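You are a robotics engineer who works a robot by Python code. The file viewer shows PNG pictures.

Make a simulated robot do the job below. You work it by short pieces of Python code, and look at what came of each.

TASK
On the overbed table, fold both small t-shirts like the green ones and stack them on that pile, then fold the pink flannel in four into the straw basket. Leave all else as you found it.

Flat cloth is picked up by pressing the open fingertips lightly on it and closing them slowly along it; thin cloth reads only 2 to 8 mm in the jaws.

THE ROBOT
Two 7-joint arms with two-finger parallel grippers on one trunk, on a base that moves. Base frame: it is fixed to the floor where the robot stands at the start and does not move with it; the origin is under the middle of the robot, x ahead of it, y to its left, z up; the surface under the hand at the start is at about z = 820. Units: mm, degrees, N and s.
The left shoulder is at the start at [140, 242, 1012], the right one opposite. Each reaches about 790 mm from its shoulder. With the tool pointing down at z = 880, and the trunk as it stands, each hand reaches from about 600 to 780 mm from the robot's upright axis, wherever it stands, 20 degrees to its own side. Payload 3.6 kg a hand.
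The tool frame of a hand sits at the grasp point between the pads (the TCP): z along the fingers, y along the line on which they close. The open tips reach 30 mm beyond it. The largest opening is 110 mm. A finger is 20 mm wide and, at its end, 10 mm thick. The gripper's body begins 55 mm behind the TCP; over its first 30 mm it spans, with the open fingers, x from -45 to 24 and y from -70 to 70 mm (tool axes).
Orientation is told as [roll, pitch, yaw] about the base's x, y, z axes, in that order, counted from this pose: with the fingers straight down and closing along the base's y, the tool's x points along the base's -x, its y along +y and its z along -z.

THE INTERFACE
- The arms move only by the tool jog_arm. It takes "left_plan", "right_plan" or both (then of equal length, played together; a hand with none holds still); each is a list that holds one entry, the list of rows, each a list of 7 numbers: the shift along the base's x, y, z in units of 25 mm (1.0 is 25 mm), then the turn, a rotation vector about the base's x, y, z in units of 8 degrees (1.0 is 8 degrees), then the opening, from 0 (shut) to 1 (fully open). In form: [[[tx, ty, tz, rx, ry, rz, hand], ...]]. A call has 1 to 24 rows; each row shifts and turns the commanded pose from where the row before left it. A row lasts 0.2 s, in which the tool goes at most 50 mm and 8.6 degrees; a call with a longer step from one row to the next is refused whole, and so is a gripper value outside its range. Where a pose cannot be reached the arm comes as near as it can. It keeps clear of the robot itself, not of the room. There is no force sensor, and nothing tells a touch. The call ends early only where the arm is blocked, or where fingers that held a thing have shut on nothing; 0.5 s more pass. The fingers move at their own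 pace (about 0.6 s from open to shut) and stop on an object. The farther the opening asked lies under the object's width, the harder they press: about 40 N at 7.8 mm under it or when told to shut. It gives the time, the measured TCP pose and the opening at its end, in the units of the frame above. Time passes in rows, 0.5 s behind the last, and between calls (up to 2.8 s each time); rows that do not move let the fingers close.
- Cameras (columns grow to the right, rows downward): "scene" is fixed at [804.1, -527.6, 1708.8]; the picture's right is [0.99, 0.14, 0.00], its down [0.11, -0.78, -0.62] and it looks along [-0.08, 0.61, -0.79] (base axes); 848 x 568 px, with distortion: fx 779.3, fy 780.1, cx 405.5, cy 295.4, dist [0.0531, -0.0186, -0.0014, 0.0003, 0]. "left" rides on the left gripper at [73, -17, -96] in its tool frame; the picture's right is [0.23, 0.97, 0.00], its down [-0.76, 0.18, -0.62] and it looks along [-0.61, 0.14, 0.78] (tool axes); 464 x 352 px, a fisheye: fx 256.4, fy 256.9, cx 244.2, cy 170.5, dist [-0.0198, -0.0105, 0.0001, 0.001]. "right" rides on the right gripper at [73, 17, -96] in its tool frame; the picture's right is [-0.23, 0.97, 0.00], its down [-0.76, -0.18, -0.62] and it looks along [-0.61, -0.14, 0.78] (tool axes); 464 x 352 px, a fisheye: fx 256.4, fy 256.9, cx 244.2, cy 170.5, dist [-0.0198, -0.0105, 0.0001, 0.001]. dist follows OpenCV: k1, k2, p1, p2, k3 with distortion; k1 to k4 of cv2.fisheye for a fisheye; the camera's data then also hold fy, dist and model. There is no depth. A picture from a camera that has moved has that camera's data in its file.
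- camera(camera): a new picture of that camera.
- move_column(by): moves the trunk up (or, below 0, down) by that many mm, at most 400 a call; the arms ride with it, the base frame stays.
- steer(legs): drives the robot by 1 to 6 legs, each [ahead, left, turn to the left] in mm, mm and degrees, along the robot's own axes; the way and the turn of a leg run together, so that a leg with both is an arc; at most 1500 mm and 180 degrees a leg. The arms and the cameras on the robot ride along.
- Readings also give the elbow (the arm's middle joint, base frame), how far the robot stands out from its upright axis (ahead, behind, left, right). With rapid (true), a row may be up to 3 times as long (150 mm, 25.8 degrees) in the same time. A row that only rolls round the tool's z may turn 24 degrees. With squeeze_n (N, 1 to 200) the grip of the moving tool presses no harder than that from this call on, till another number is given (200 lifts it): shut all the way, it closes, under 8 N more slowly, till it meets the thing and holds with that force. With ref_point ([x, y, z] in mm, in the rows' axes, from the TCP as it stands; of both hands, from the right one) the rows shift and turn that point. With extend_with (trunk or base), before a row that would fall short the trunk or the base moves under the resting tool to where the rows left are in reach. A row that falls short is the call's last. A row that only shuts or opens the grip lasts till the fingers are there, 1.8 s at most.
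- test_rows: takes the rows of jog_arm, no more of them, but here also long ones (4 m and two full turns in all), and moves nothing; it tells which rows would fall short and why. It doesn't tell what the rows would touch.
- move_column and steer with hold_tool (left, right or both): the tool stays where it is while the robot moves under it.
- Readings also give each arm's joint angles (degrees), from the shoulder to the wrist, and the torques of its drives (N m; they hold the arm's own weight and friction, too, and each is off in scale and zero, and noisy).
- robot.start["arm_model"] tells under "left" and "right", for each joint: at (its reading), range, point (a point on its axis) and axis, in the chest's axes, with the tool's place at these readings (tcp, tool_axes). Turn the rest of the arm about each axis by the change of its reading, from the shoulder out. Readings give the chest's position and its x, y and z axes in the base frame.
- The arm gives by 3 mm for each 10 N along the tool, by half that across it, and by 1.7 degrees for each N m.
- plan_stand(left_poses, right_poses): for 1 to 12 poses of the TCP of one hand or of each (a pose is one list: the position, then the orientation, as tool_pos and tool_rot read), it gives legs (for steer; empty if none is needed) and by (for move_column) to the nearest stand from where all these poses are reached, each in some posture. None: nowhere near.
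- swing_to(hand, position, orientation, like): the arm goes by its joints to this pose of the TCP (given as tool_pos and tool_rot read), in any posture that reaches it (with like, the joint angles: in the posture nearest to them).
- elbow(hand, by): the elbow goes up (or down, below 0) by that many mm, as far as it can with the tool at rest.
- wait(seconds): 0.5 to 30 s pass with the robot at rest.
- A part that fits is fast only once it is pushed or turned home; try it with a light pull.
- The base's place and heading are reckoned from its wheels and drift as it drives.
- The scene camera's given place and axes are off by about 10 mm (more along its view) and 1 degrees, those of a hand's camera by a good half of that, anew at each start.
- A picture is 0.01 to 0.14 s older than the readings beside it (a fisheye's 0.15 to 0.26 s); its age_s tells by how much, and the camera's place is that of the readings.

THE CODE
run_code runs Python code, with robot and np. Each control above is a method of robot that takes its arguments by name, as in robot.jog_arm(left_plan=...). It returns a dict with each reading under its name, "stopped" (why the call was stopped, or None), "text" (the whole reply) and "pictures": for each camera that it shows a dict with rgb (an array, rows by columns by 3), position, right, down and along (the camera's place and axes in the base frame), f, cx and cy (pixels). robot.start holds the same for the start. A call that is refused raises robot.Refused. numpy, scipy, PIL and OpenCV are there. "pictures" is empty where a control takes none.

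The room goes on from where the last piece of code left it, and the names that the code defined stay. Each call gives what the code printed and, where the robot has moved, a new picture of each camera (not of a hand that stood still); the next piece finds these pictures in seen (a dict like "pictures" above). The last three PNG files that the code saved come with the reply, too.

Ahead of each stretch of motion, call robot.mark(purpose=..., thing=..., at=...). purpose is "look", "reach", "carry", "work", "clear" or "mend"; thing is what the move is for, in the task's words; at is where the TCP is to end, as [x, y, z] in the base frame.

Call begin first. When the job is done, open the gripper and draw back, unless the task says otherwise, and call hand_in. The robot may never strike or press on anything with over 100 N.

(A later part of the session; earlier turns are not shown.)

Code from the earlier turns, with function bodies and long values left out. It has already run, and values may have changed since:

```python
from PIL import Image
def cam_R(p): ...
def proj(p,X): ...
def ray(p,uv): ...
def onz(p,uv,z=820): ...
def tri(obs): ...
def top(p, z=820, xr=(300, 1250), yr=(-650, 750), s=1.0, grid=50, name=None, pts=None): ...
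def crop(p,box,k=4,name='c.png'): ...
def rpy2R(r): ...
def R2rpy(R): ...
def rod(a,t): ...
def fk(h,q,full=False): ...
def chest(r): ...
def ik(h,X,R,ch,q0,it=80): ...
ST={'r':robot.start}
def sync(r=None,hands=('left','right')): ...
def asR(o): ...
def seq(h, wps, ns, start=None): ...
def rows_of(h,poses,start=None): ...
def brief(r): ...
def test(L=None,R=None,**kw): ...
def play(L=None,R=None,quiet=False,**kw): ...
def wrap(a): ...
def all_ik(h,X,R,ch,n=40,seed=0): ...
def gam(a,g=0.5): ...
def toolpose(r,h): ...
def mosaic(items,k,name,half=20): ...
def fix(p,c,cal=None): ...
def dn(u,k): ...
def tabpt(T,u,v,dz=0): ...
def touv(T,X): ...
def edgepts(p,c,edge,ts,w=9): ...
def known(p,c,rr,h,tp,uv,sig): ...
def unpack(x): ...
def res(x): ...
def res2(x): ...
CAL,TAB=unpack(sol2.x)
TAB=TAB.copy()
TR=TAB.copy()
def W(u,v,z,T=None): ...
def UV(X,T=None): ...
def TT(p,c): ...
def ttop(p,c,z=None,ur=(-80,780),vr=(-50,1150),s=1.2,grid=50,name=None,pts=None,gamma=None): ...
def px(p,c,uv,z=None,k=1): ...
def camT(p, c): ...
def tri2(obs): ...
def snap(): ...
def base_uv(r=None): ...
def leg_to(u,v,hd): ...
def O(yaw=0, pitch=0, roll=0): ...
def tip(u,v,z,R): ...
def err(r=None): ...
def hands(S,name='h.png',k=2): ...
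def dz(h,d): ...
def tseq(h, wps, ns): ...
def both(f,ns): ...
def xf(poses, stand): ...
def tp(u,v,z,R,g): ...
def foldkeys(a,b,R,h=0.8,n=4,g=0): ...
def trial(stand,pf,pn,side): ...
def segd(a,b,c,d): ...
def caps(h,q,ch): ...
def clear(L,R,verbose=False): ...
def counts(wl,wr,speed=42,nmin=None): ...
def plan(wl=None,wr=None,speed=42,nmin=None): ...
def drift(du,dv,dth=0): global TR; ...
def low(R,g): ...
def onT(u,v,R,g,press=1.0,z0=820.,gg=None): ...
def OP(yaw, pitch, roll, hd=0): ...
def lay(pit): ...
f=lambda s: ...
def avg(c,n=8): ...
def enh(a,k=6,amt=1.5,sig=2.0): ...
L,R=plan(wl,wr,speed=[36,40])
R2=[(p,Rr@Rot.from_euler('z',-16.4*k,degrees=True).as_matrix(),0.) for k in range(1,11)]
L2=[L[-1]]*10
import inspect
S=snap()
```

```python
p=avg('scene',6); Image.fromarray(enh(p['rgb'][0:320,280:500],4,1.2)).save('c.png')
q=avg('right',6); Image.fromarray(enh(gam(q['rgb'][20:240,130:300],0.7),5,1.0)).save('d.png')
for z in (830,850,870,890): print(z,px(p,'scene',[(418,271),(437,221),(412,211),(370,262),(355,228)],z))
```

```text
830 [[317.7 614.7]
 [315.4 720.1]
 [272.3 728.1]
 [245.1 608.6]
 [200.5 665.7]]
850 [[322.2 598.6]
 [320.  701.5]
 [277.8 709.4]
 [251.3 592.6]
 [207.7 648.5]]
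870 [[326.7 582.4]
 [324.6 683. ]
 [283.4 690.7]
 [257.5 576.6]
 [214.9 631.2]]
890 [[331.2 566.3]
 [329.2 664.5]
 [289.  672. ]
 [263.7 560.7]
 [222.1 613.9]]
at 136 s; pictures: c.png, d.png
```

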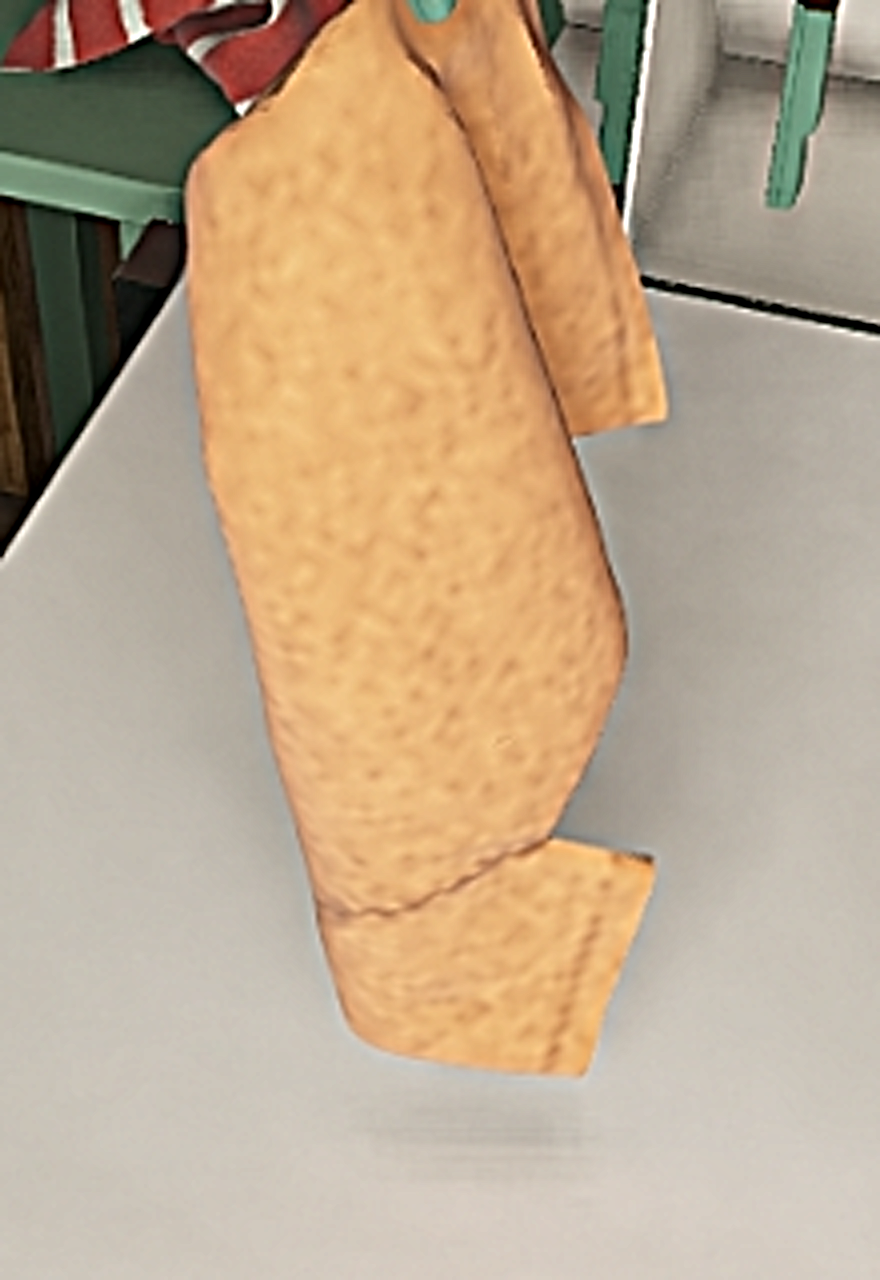

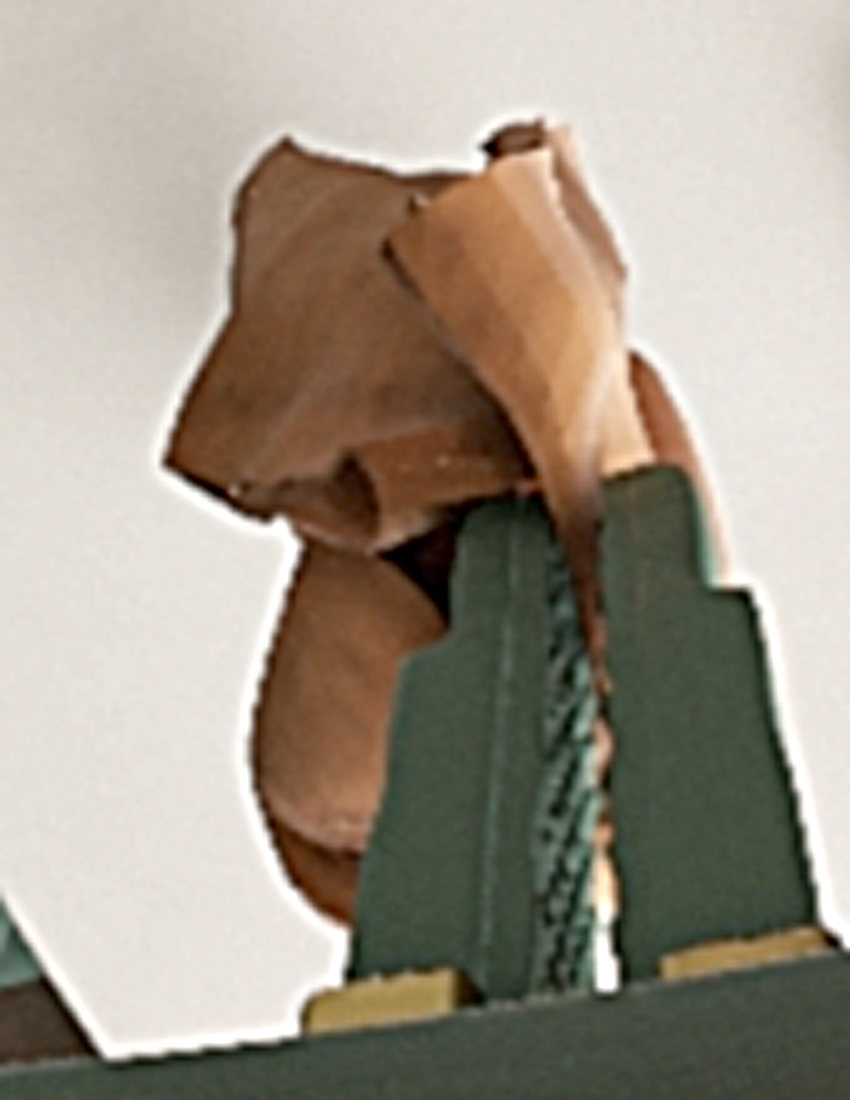

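```python
wr3=[(275,625,1150,O(264,16,12),0),(282,510,1020,O(264,10,4),0),(288,390,910,O(264,5,-4),0),(290,320,860,O(264,0,-8),0)]
L,R=plan(None,wr3); print(len(R),test(None,R))
robot.mark(purpose='mend',thing='orange t-shirt',at=[float(x) for x in R[-1][0]])
r=play(None,R)
S=snap(); hands(S,'h.png'); ttop(S['scene'],'scene',ur=(-20,560),vr=(150,950),s=2,name='t.png')
```

```text
14 every row is in reach
t 139.5 stopped None base [111.9, 249.9, -10.0] trunk [-131.0, 632.0]
  left [743.0, 526.4, 1017.9] [-1.5, -18.2, -94.1] w 55.4 q [131.9, 59.0, -88.8, 75.3, 163.7, -133.8, -11.3] elb [502.9, 682.0, 1081.9]
  right [652.6, -83.0, 889.0] [0.9, -8.1, -105.7] w 4.0 q [106.1, 38.6, -73.5, 92.9, 139.4, -143.7, -155.5] elb [433.9, -227.9, 1002.8]
at 140 s; pictures: scene, right, h.png, t.png
```

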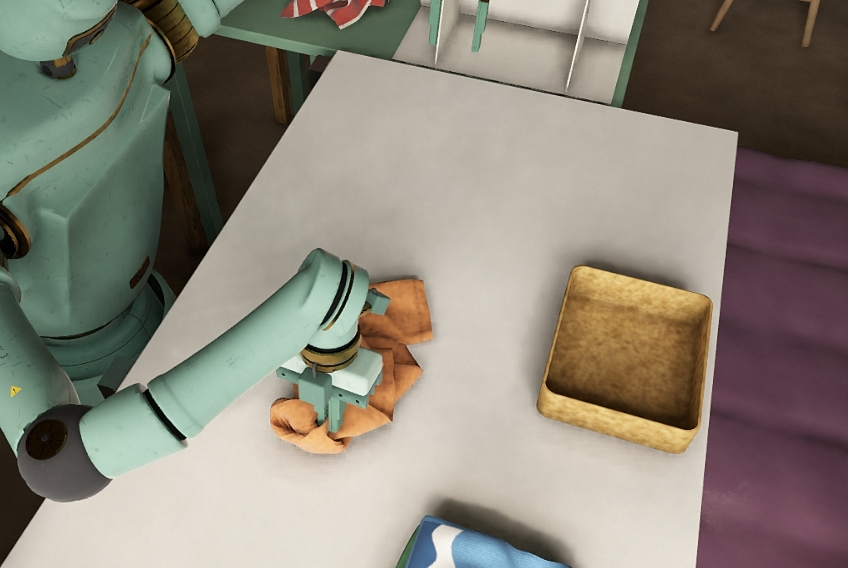

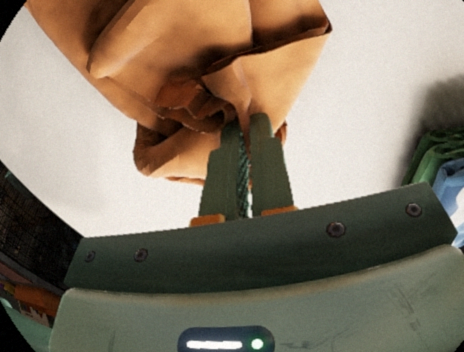

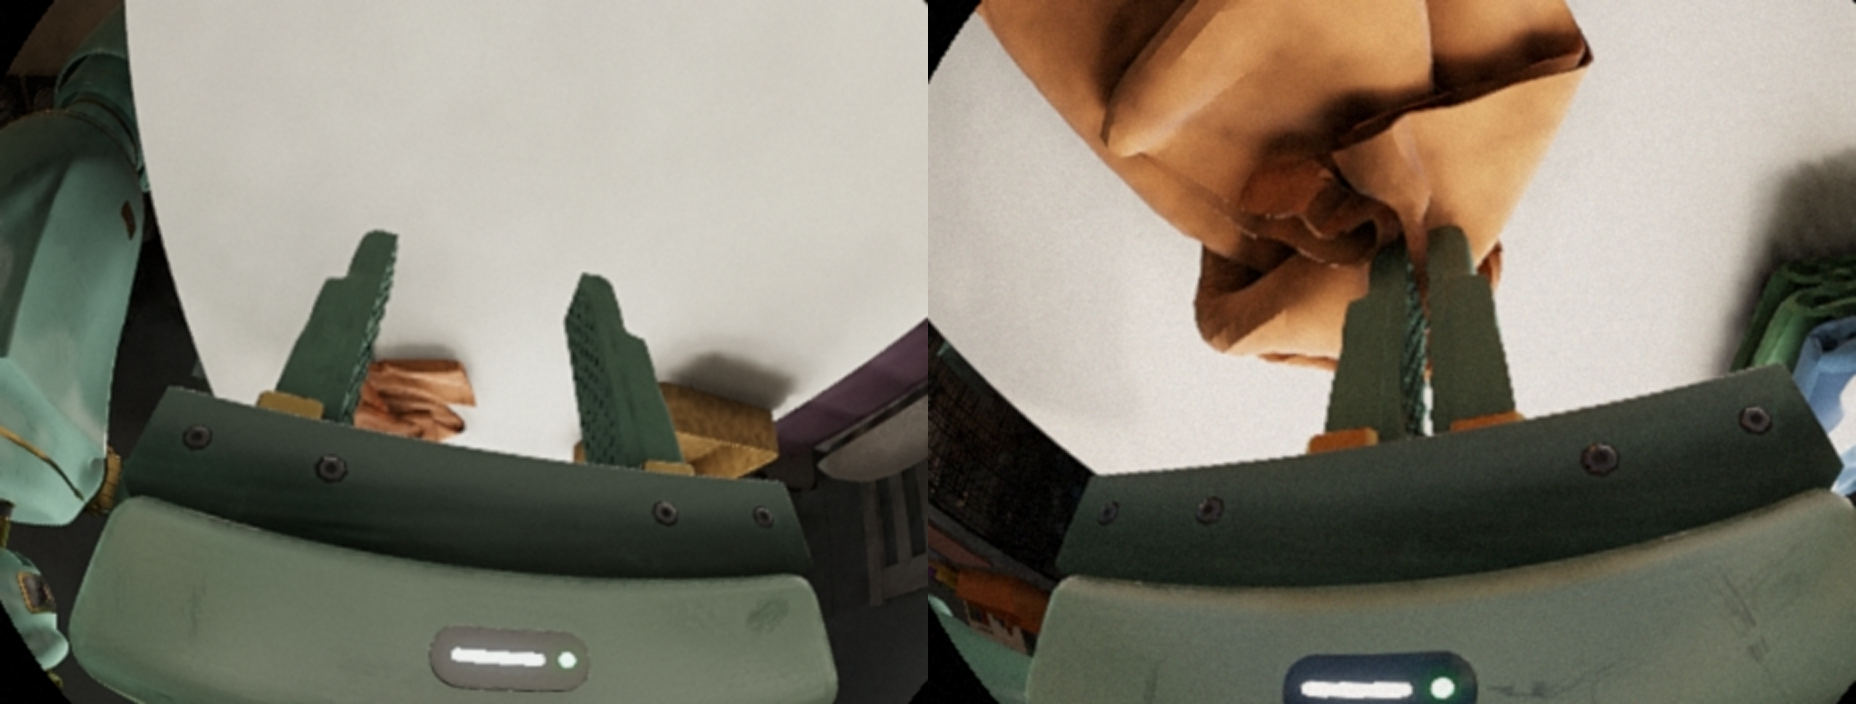

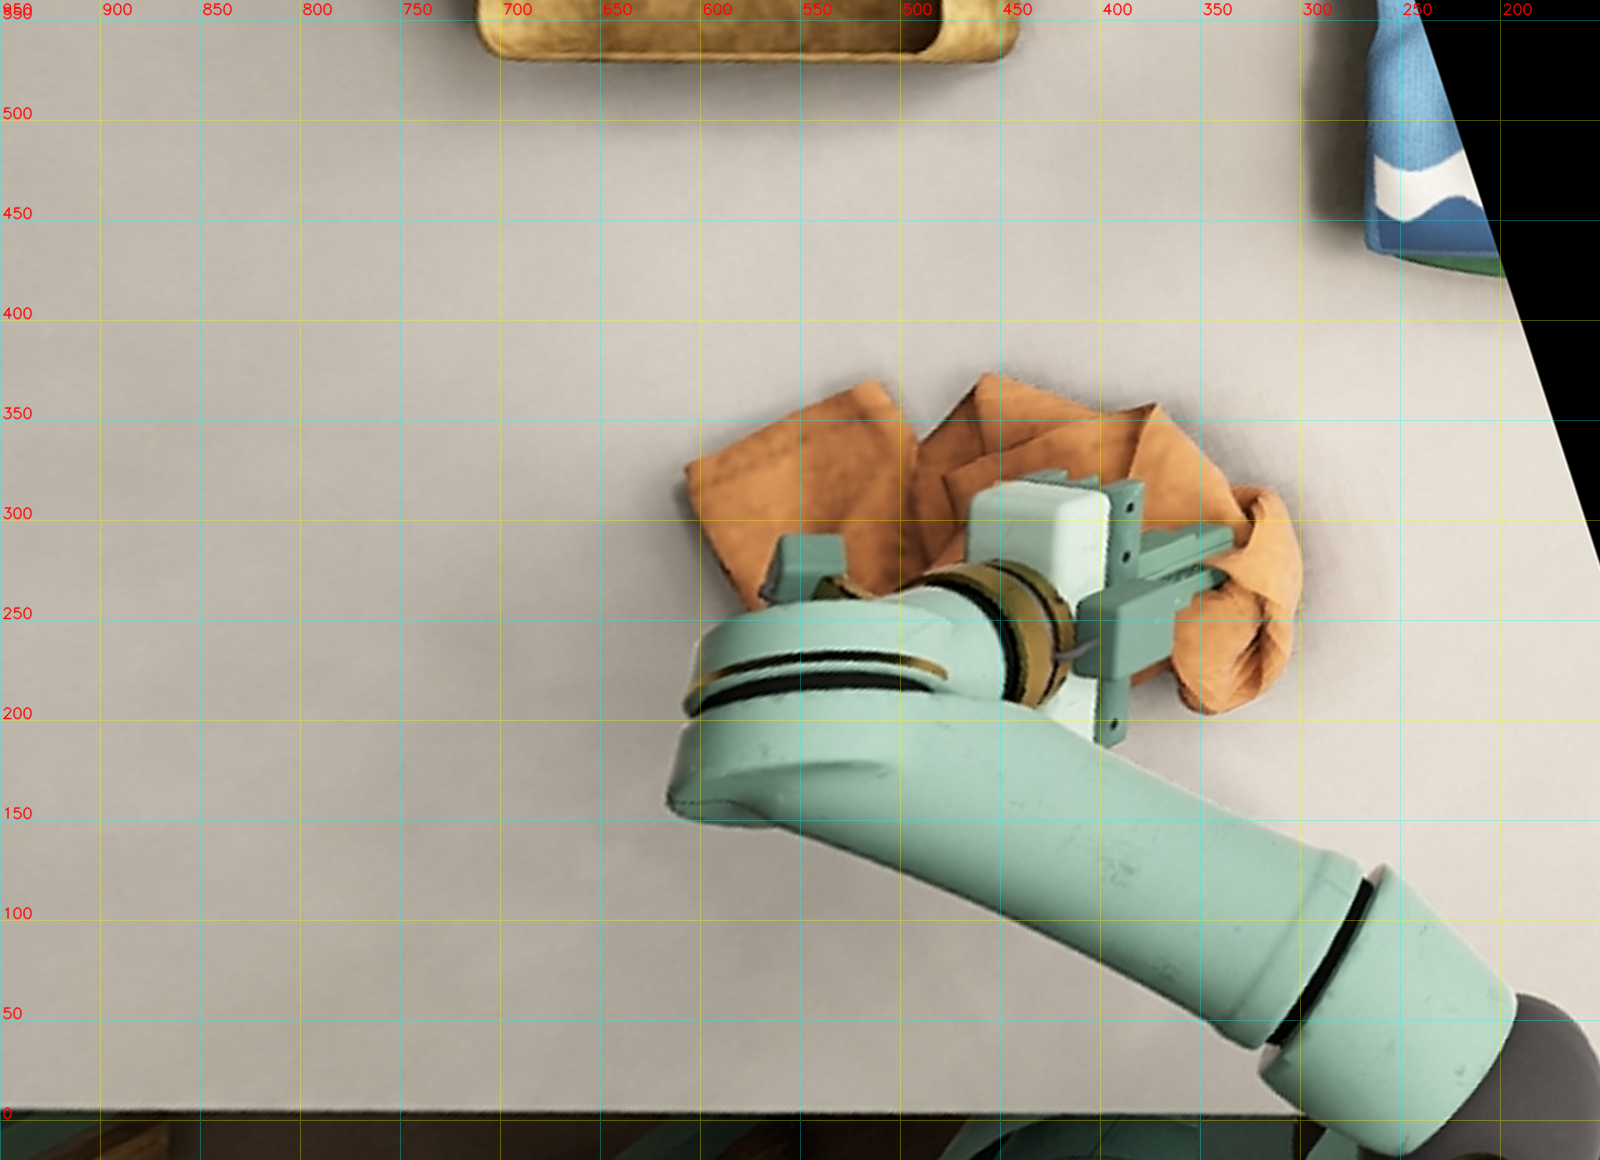

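```python
wr=[(290,316,861,O(264,0,-8),30),(290,312,866,O(262,0,-8),55),(288,300,905,O(250,0,-6),55),(270,260,960,O(200,2,0),55),(240,230,985,O(130,4,8),55)]
wl=[(275,920,988,O(-88,0,-18),55),(274,905,985,O(-92,0,-17),55),(272,860,980,O(-104,0,-15),55),(268,770,970,O(-125,0,-10),55),(262,690,960,O(-145,0,-6),55)]
L,R=plan(wl,wr,nmin=[2,2,2,3,4]); print(len(R)); print(test(L,R)); print(clear(L,R))
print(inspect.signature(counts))
```

```text
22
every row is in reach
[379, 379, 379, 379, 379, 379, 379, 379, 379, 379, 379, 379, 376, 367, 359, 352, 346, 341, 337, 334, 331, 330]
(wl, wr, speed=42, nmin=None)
at 140 s; pictures: scene
```

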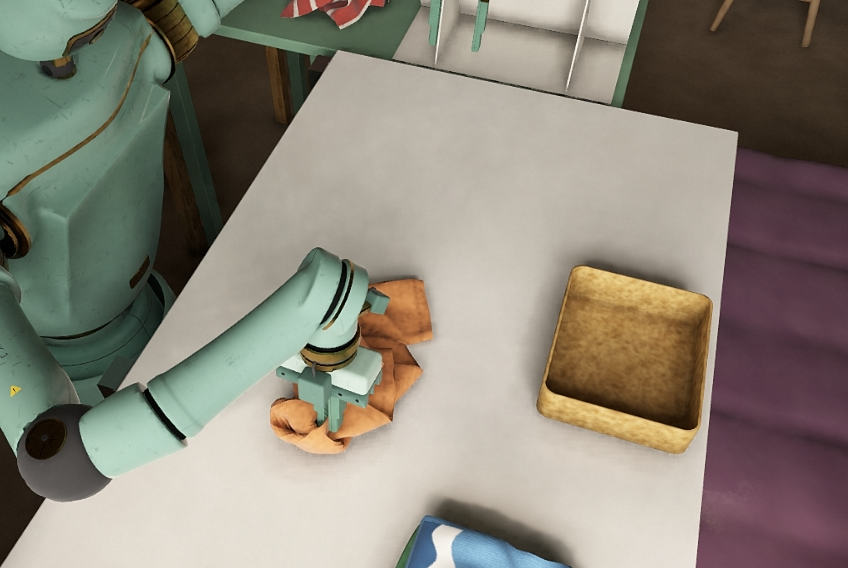

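```python
wr[-1]=(220,225,985,O(130,6,8),55); wr[-2]=(260,260,960,O(200,3,0),55)
L,R=plan(wl,wr,nmin=[2,2,2,3,4]); print(len(R),test(L,R))
robot.mark(purpose='clear',thing='orange t-shirt',at=[float(x) for x in R[-1][0]])
r=play(L,R)
S=snap(); hands(S,'h.png'); p=avg('scene',6); ttop(p,'scene',ur=(120,450),vr=(220,700),s=3.4,name='t.png'); Image.fromarray(enh(p['rgb'][250:480,230:460],6,1.2)).save('c.png')
```

```text
22 every row is in reach
t 144.7 stopped None base [111.9, 249.9, -10.0] trunk [-131.0, 632.0]
  left [687.7, 285.4, 989.1] [5.3, -3.7, -154.8] w 55.4 q [122.2, 32.4, -77.6, 91.9, 150.8, -128.7, -35.1] elb [581.9, 557.0, 1077.9]
  right [562.4, -172.8, 1014.0] [-9.6, -2.3, 119.9] w 55.0 q [144.9, 65.2, -99.8, 102.4, 154.3, -122.5, -47.6] elb [289.2, -302.9, 1098.1]
at 145 s; pictures: scene, right, left, h.png, t.png, c.png
```

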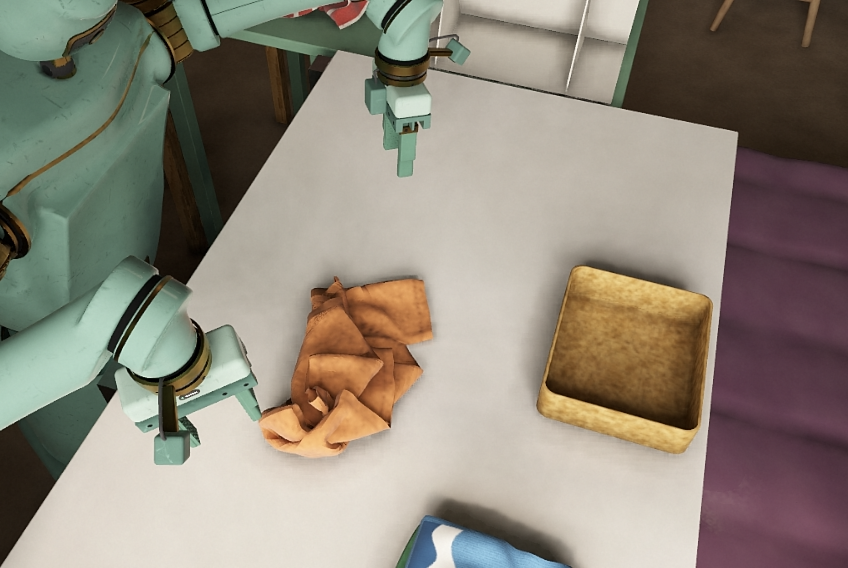

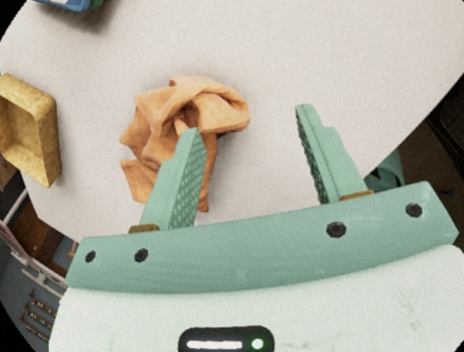

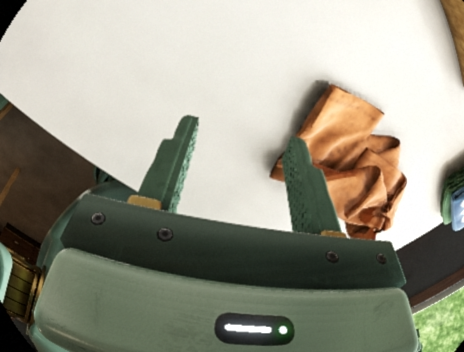

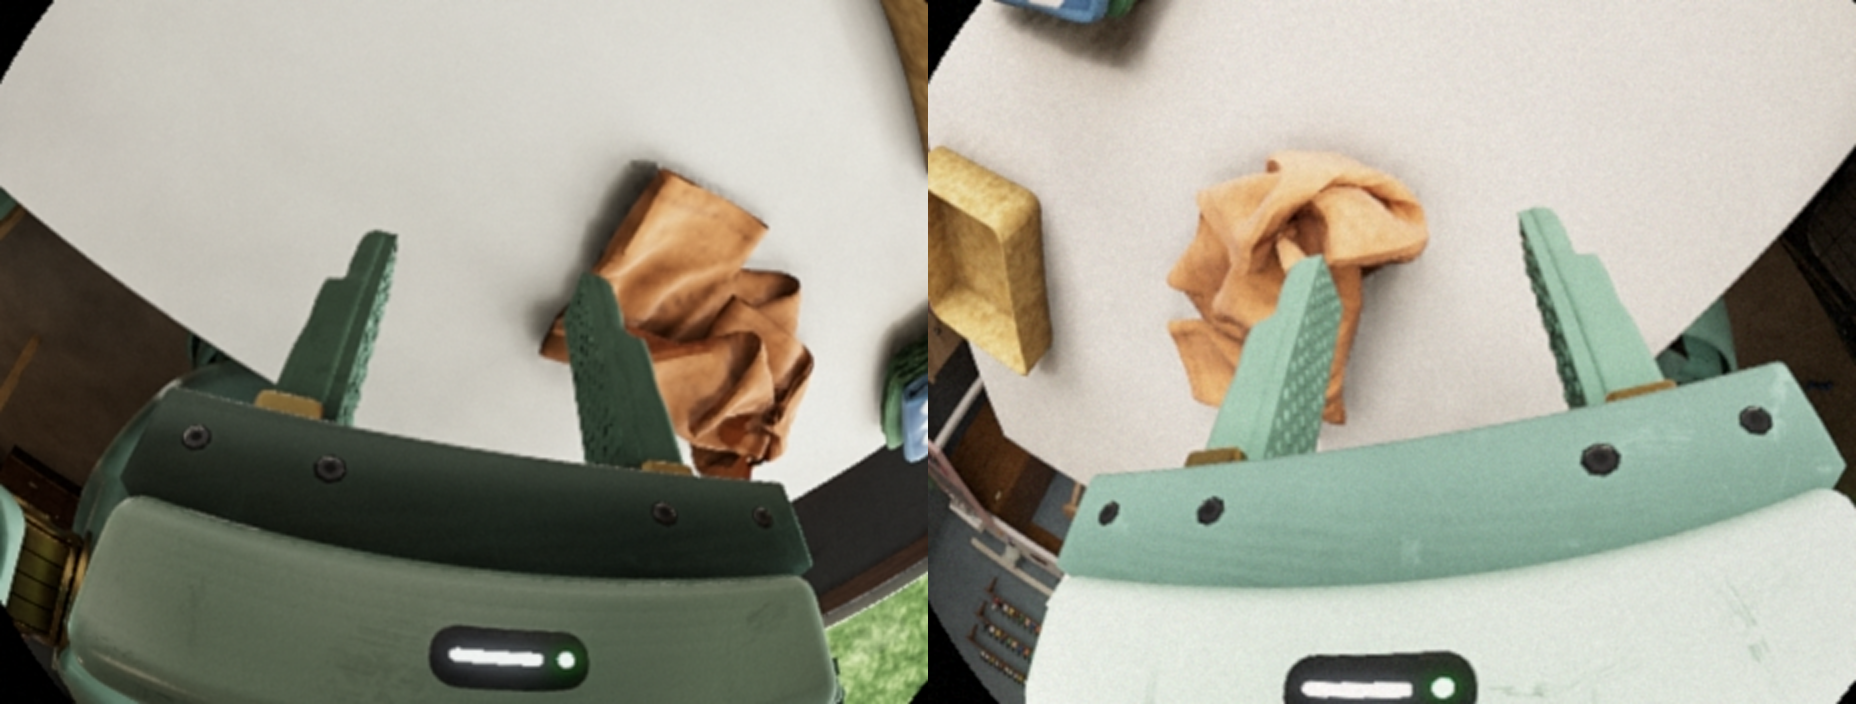

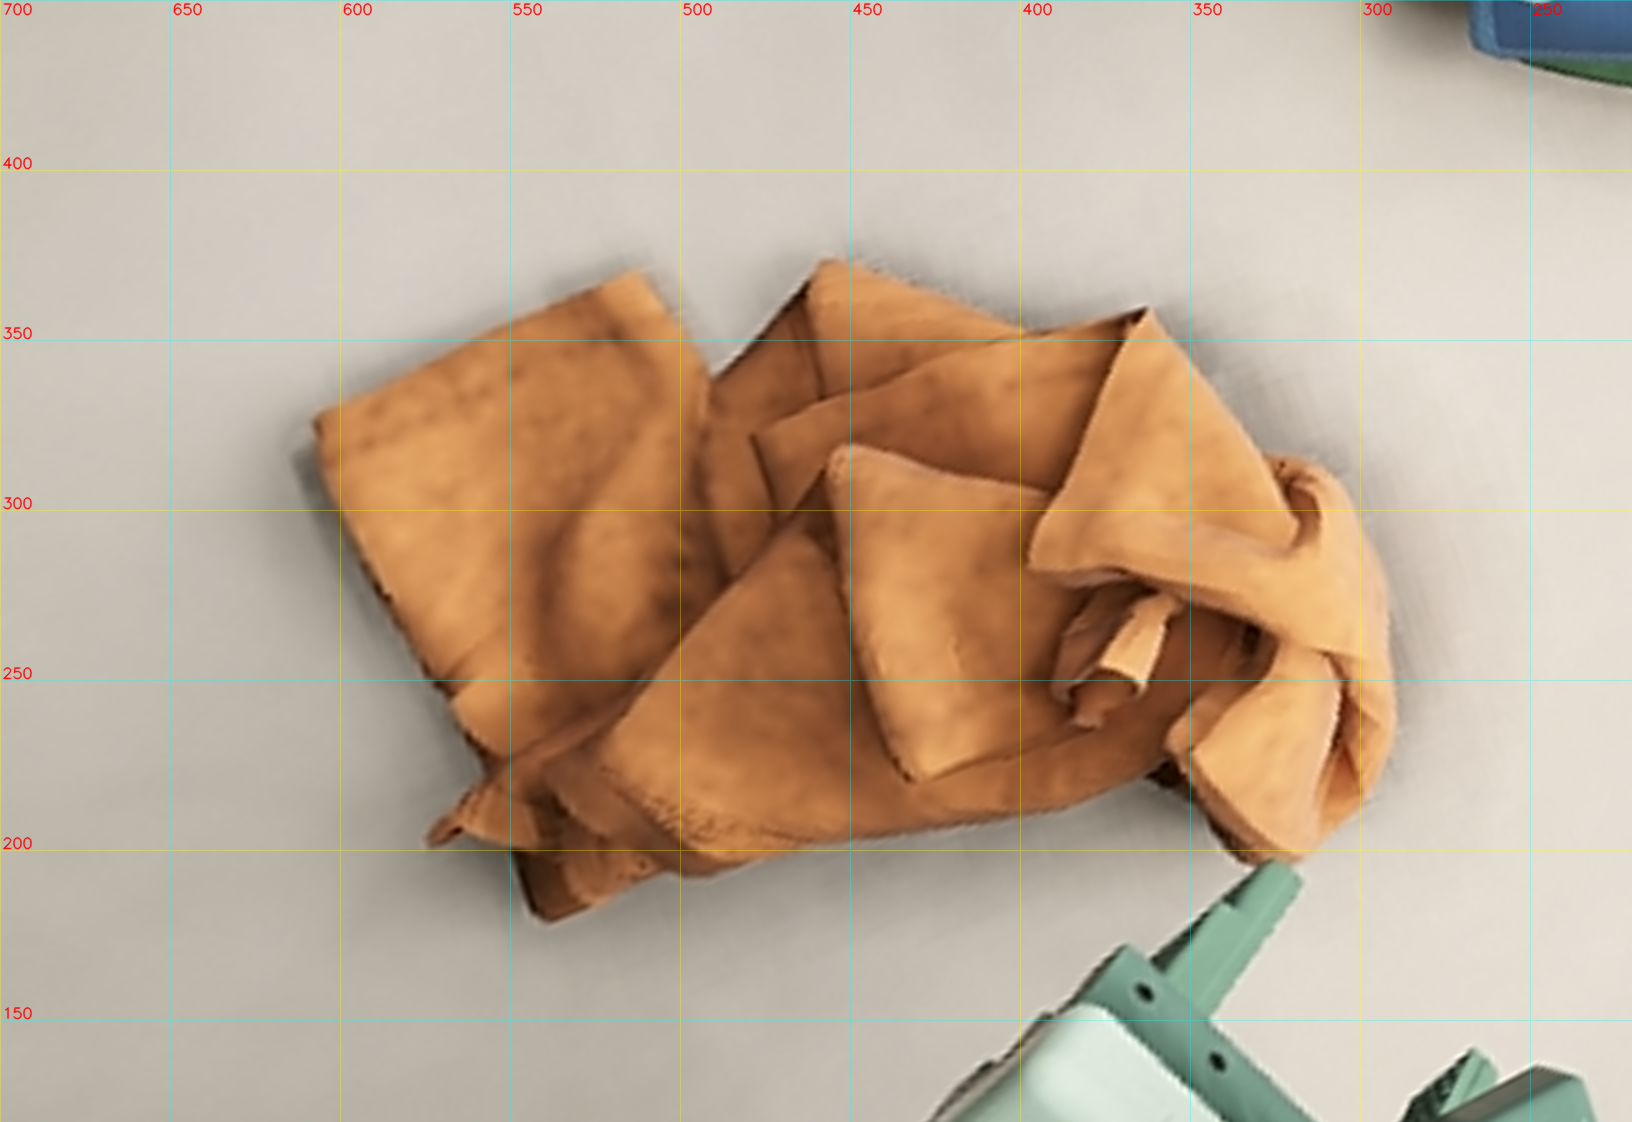

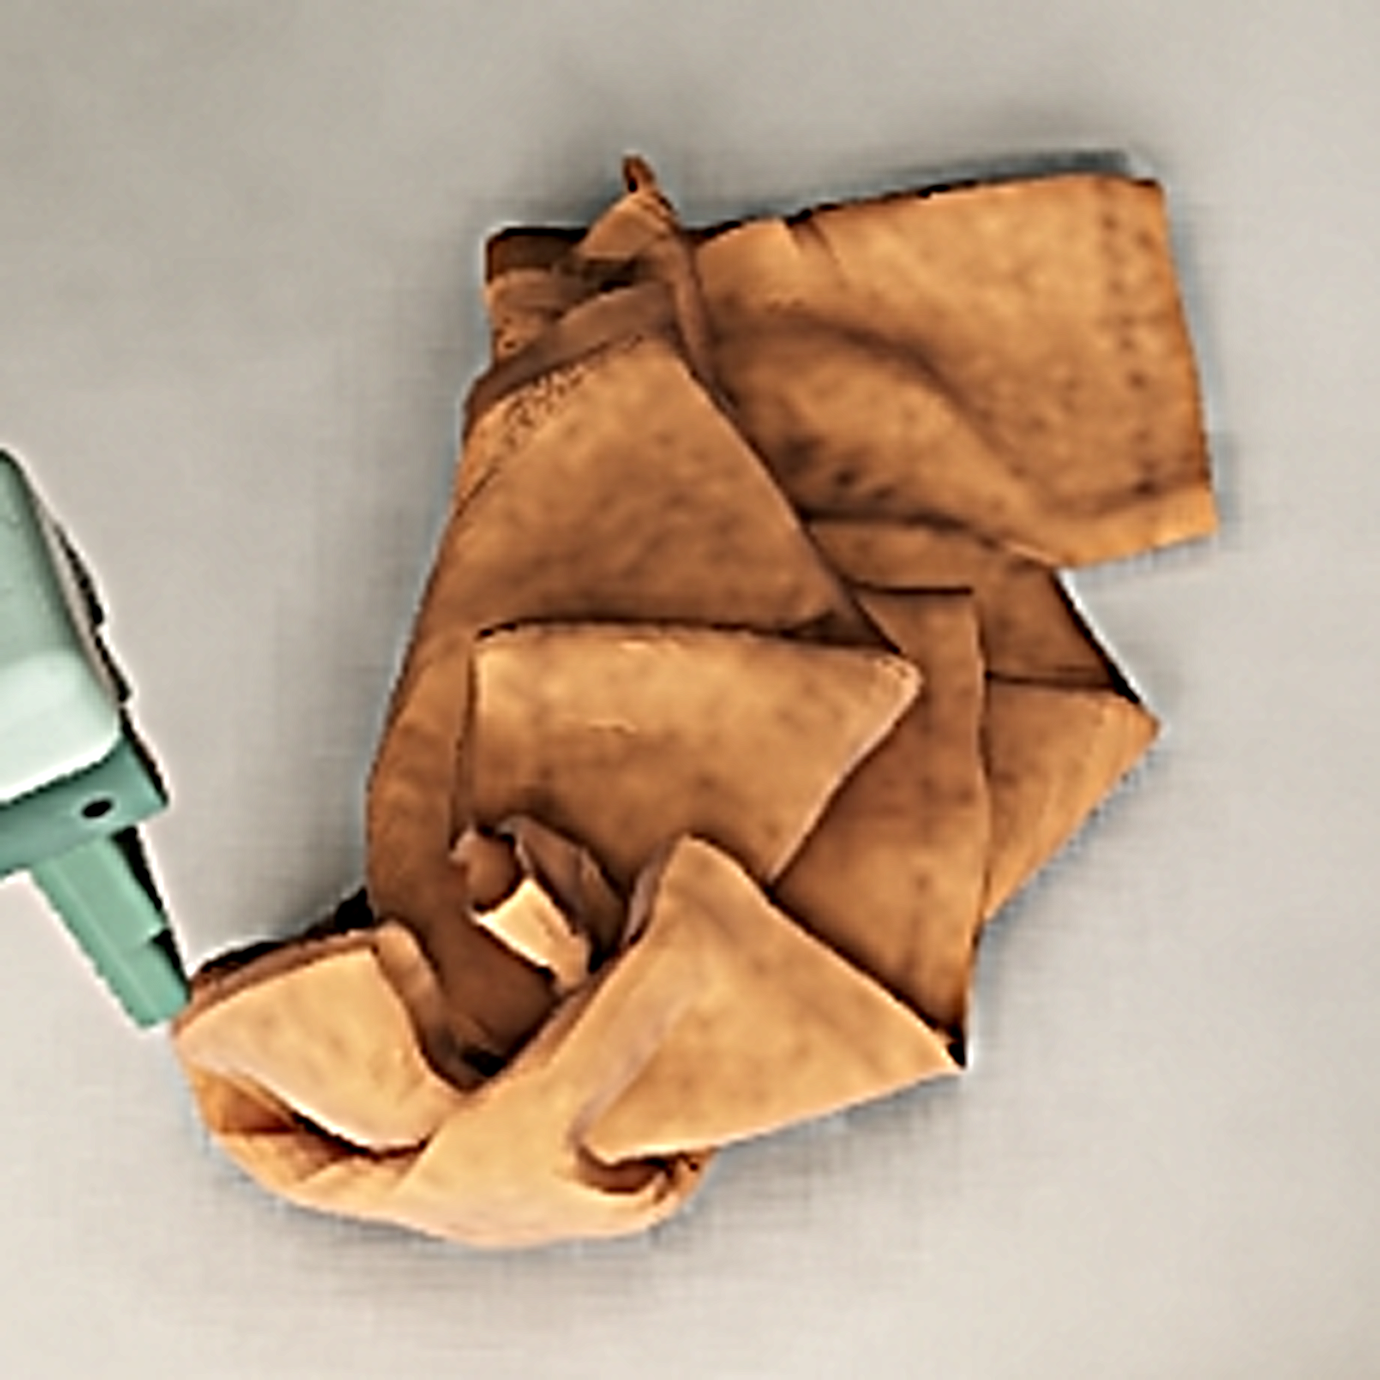

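```python
pl=avg('left',8); pr=avg('right',8); ps=p
Image.fromarray(enh(gam(pl['rgb'][70:250,260:420],0.8),8,1.2)).save('l.png')
Image.fromarray(enh((255*(pr['rgb'][60:220,110:270]/255.)**1.5).astype(np.uint8),8,1.2)).save('r.png')
ttop(pl,'left',ur=(120,450),vr=(220,700),s=3.4,name='t.png')
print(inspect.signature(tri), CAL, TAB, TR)
```

```text
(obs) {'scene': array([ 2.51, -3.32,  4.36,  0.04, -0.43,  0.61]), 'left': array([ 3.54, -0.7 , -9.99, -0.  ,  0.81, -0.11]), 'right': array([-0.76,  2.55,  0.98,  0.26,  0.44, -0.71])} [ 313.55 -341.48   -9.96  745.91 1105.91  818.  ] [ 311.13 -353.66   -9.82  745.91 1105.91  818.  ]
at 145 s; pictures: l.png, r.png, t.png
```

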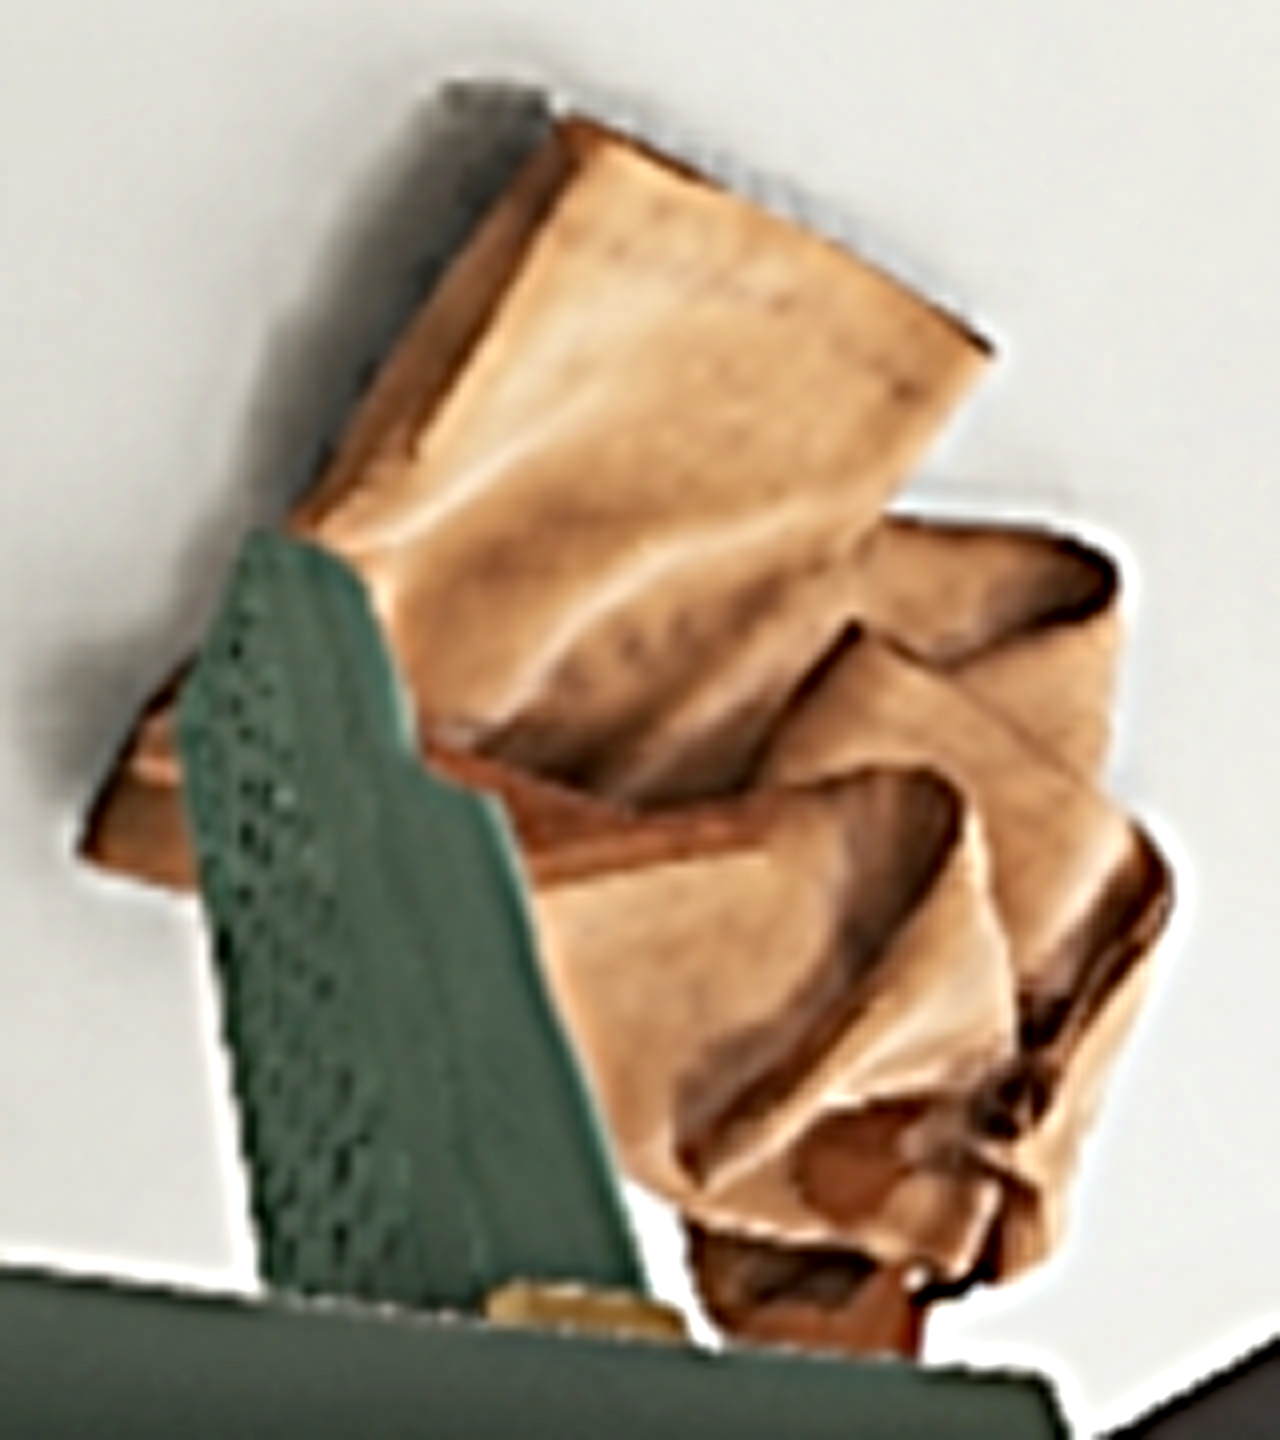

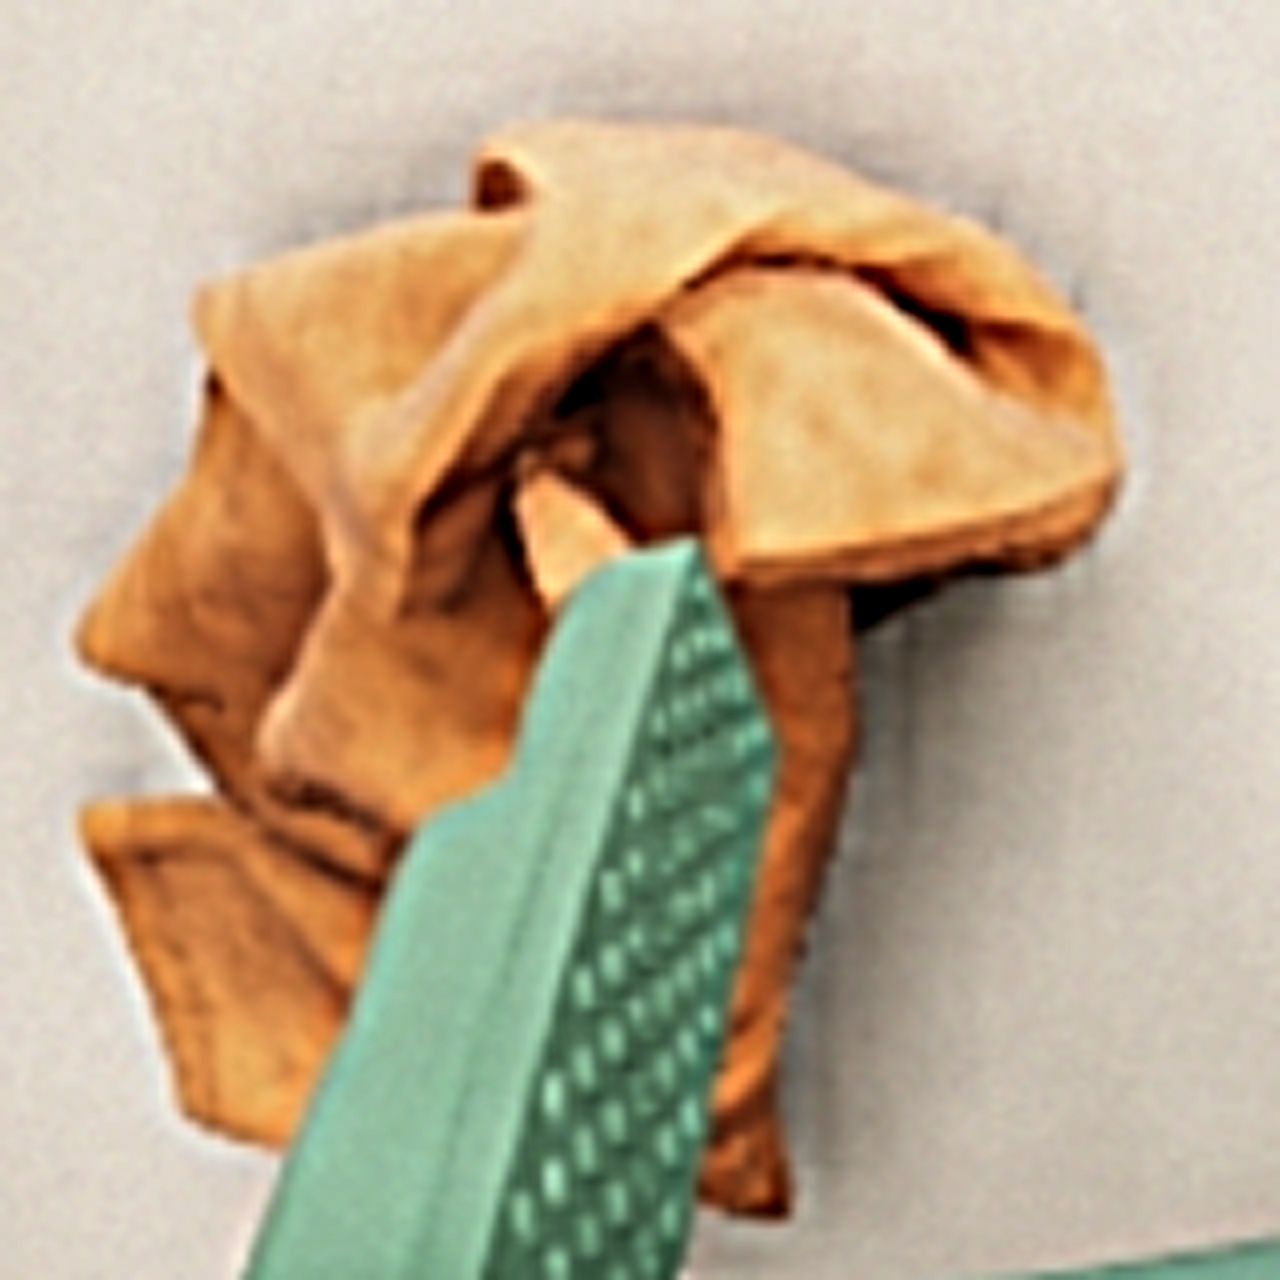

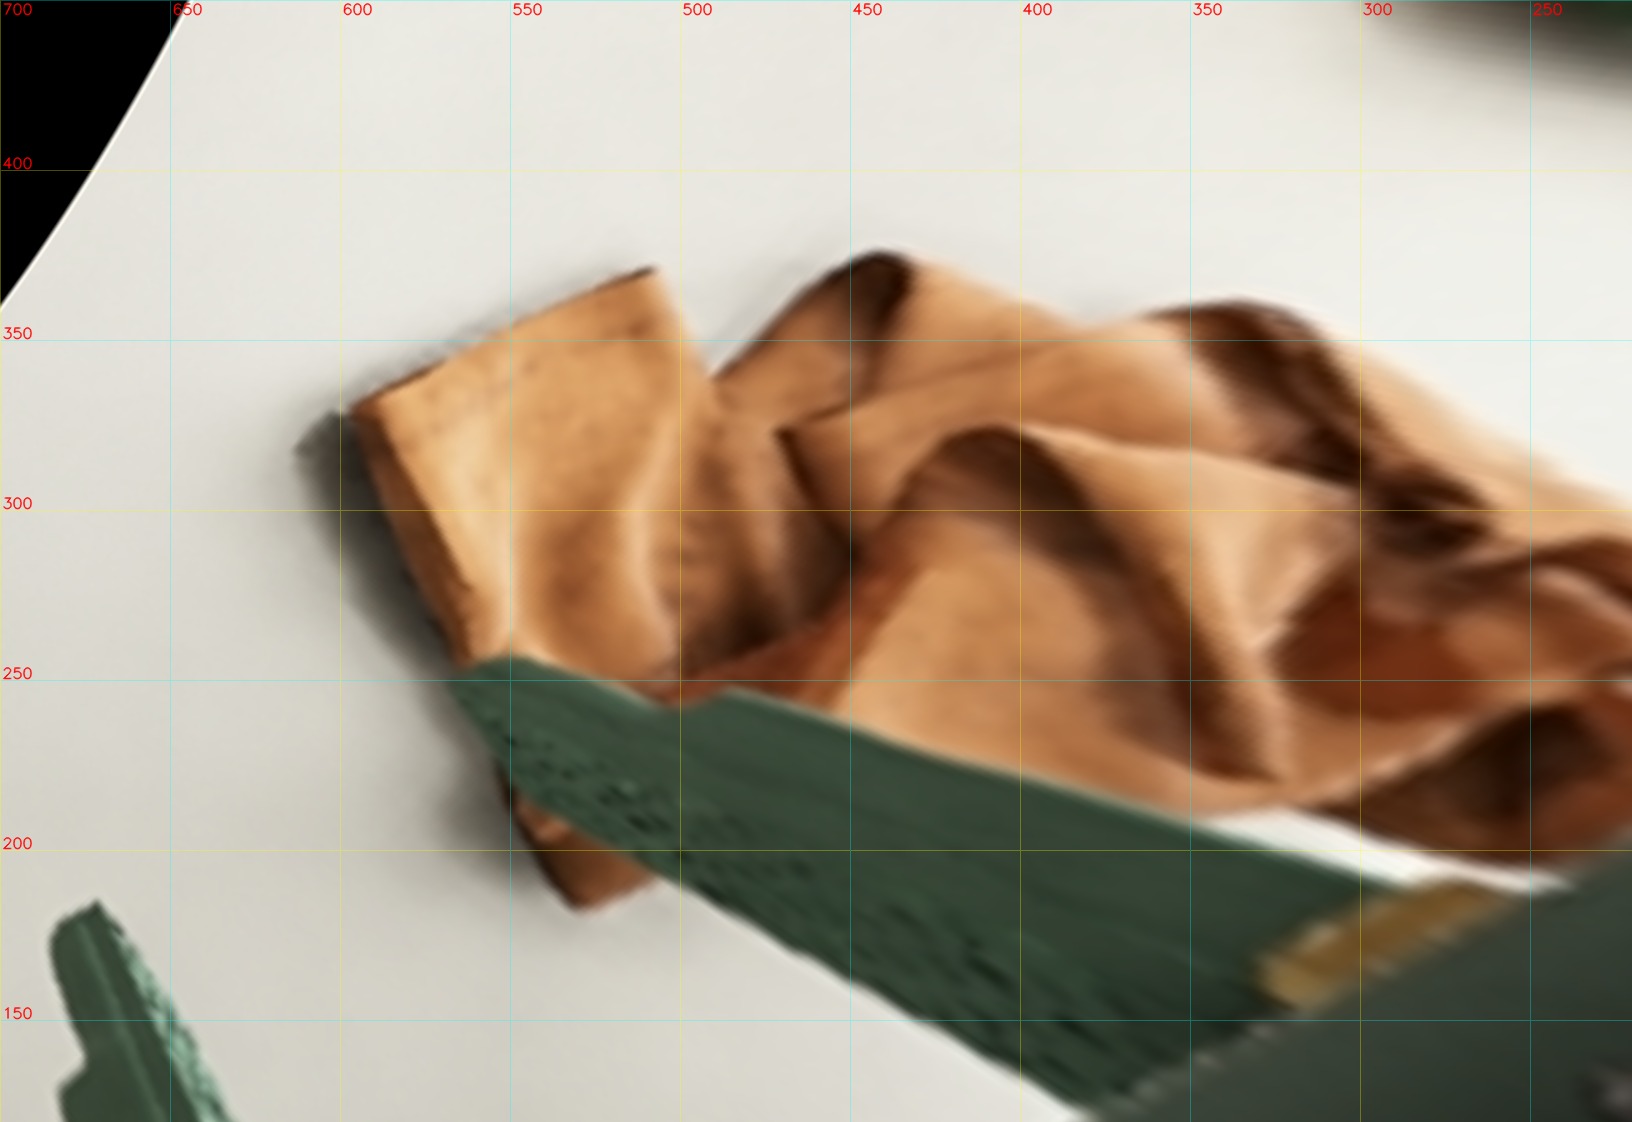

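```python
def sc(x,y): return dn((x,y),6)+[230,250]
def lc(x,y): return dn((x,y),8)+[260,70]
def rc(x,y): return dn((x,y),8)+[110,60]
P={'Bcuff under':[(ps,'scene',sc(1215,522)),(pl,'left',lc(995,350)),(pr,'right',rc(78,812))],
'Bcuff top':[(ps,'scene',sc(1160,180)),(pl,'left',lc(565,122)),(pr,'right',rc(188,1112))],
'B armpit':[(ps,'scene',sc(1058,570)),(pl,'left',lc(885,518))],
'neck B':[(ps,'scene',sc(488,235)),(pl,'left',lc(80,850)),(pr,'right',rc(790,1212))],
'A cuff top':[(ps,'scene',sc(478,635)),(pl,'left',lc(700,1185))],
'A shoulder pt':[(ps,'scene',sc(918,668)),(pl,'left',lc(950,790)),(pr,'right',rc(265,745))],
'hem corner':[(ps,'scene',sc(972,592)),(pl,'left',lc(855,622))],
'side':[(ps,'scene',sc(1157,720)),(pl,'left',lc(1115,575)),(pr,'right',rc(76,645))],
'peak':[(ps,'scene',sc(690,838)),(pr,'right',rc(370,590))],
'near roll':[(ps,'scene',sc(400,925)),(pr,'right',rc(735,570))],
'A cuff under':[(ps,'scene',sc(560,975)),(pr,'right',rc(525,475))],
}
for k,o in P.items(): print(k,tri2(o))
```

```text
Bcuff under (array([369.6, 511.9, 823.2]), [1.4, 1.8, 2.6])
Bcuff top (array([328.2, 601.5, 827.6]), [1.6, 0.9, 1.8])
B armpit (array([338.9, 490.3, 821.6]), [0.5, 0.5])
neck B (array([181.4, 535.4, 825.3]), [2.0, 4.1, 2.7])
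A cuff top (array([237.3, 403.9, 868.3]), [1.3, 1.3])
A shoulder pt (array([321.5, 441.1, 842.5]), [1.2, 1.4, 2.3])
hem corner (array([323.5, 475.9, 825.4]), [0.0, 0.0])
side (array([372.2, 452.5, 829.9]), [2.4, 1.6, 3.2])
peak (array([298.5, 368.6, 869. ]), [2.2, 2.2])
near roll (array([247.1, 334.3, 866.3]), [0.2, 0.2])
A cuff under (array([282. , 334.8, 865.1]), [0.6, 0.6])
at 145 s; pictures: none, as the robot has not moved
```

```python
RA=OP(0,5,-22,24)
zt=np.array([*(UV(W(0,0,0)+RA[:,2]*1000)/1000),RA[2,2]]); yt=np.array([*(UV(W(0,0,0)+RA[:,1]*1000)/1000),RA[2,1]]); print(zt,yt)
E=np.array([256,412.5,862.])
h=E-zt*35
wr=[(232,350,960,OP(0,5,-6,70),45),(*h,RA,36)]
L,R=plan(None,wr); print(len(R),test(None,R),clear(None,R))
robot.mark(purpose='reach',thing='orange t-shirt',at=[float(x) for x in R[-1][0]])
r=play(None,R)
S=snap(); pr2=avg('right',6); pl2=avg('left',6); Image.fromarray(enh(pr2['rgb'],3,0.8)).save('r.png'); Image.fromarray(enh(gam(pl2['rgb'][70:250,260:420],0.8),8,1.2)).save('l.png')
```

```text
[ 0.23 -0.31 -0.92] [-0.38  0.85 -0.37]
14 every row is in reach [326, 314, 303, 291, 280, 267, 249, 231, 212, 191, 171, 148, 124, 97]
t 148.0 stopped None base [111.9, 249.9, -10.0] trunk [-131.0, 632.0]
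  left [687.5, 285.5, 989.5] [5.4, -3.6, -154.8] w 55.4 q [122.2, 32.4, -77.6, 91.9, 150.9, -128.7, -35.1] elb [581.9, 557.0, 1077.9]
  right [622.5, 31.2, 921.3] [-22.4, -4.5, 16.1] w 37.0 q [148.5, 18.3, -120.8, 106.6, 133.7, -97.0, 80.7] elb [436.1, -129.0, 1190.2]
at 148 s; pictures: scene, right, r.png, l.png
```

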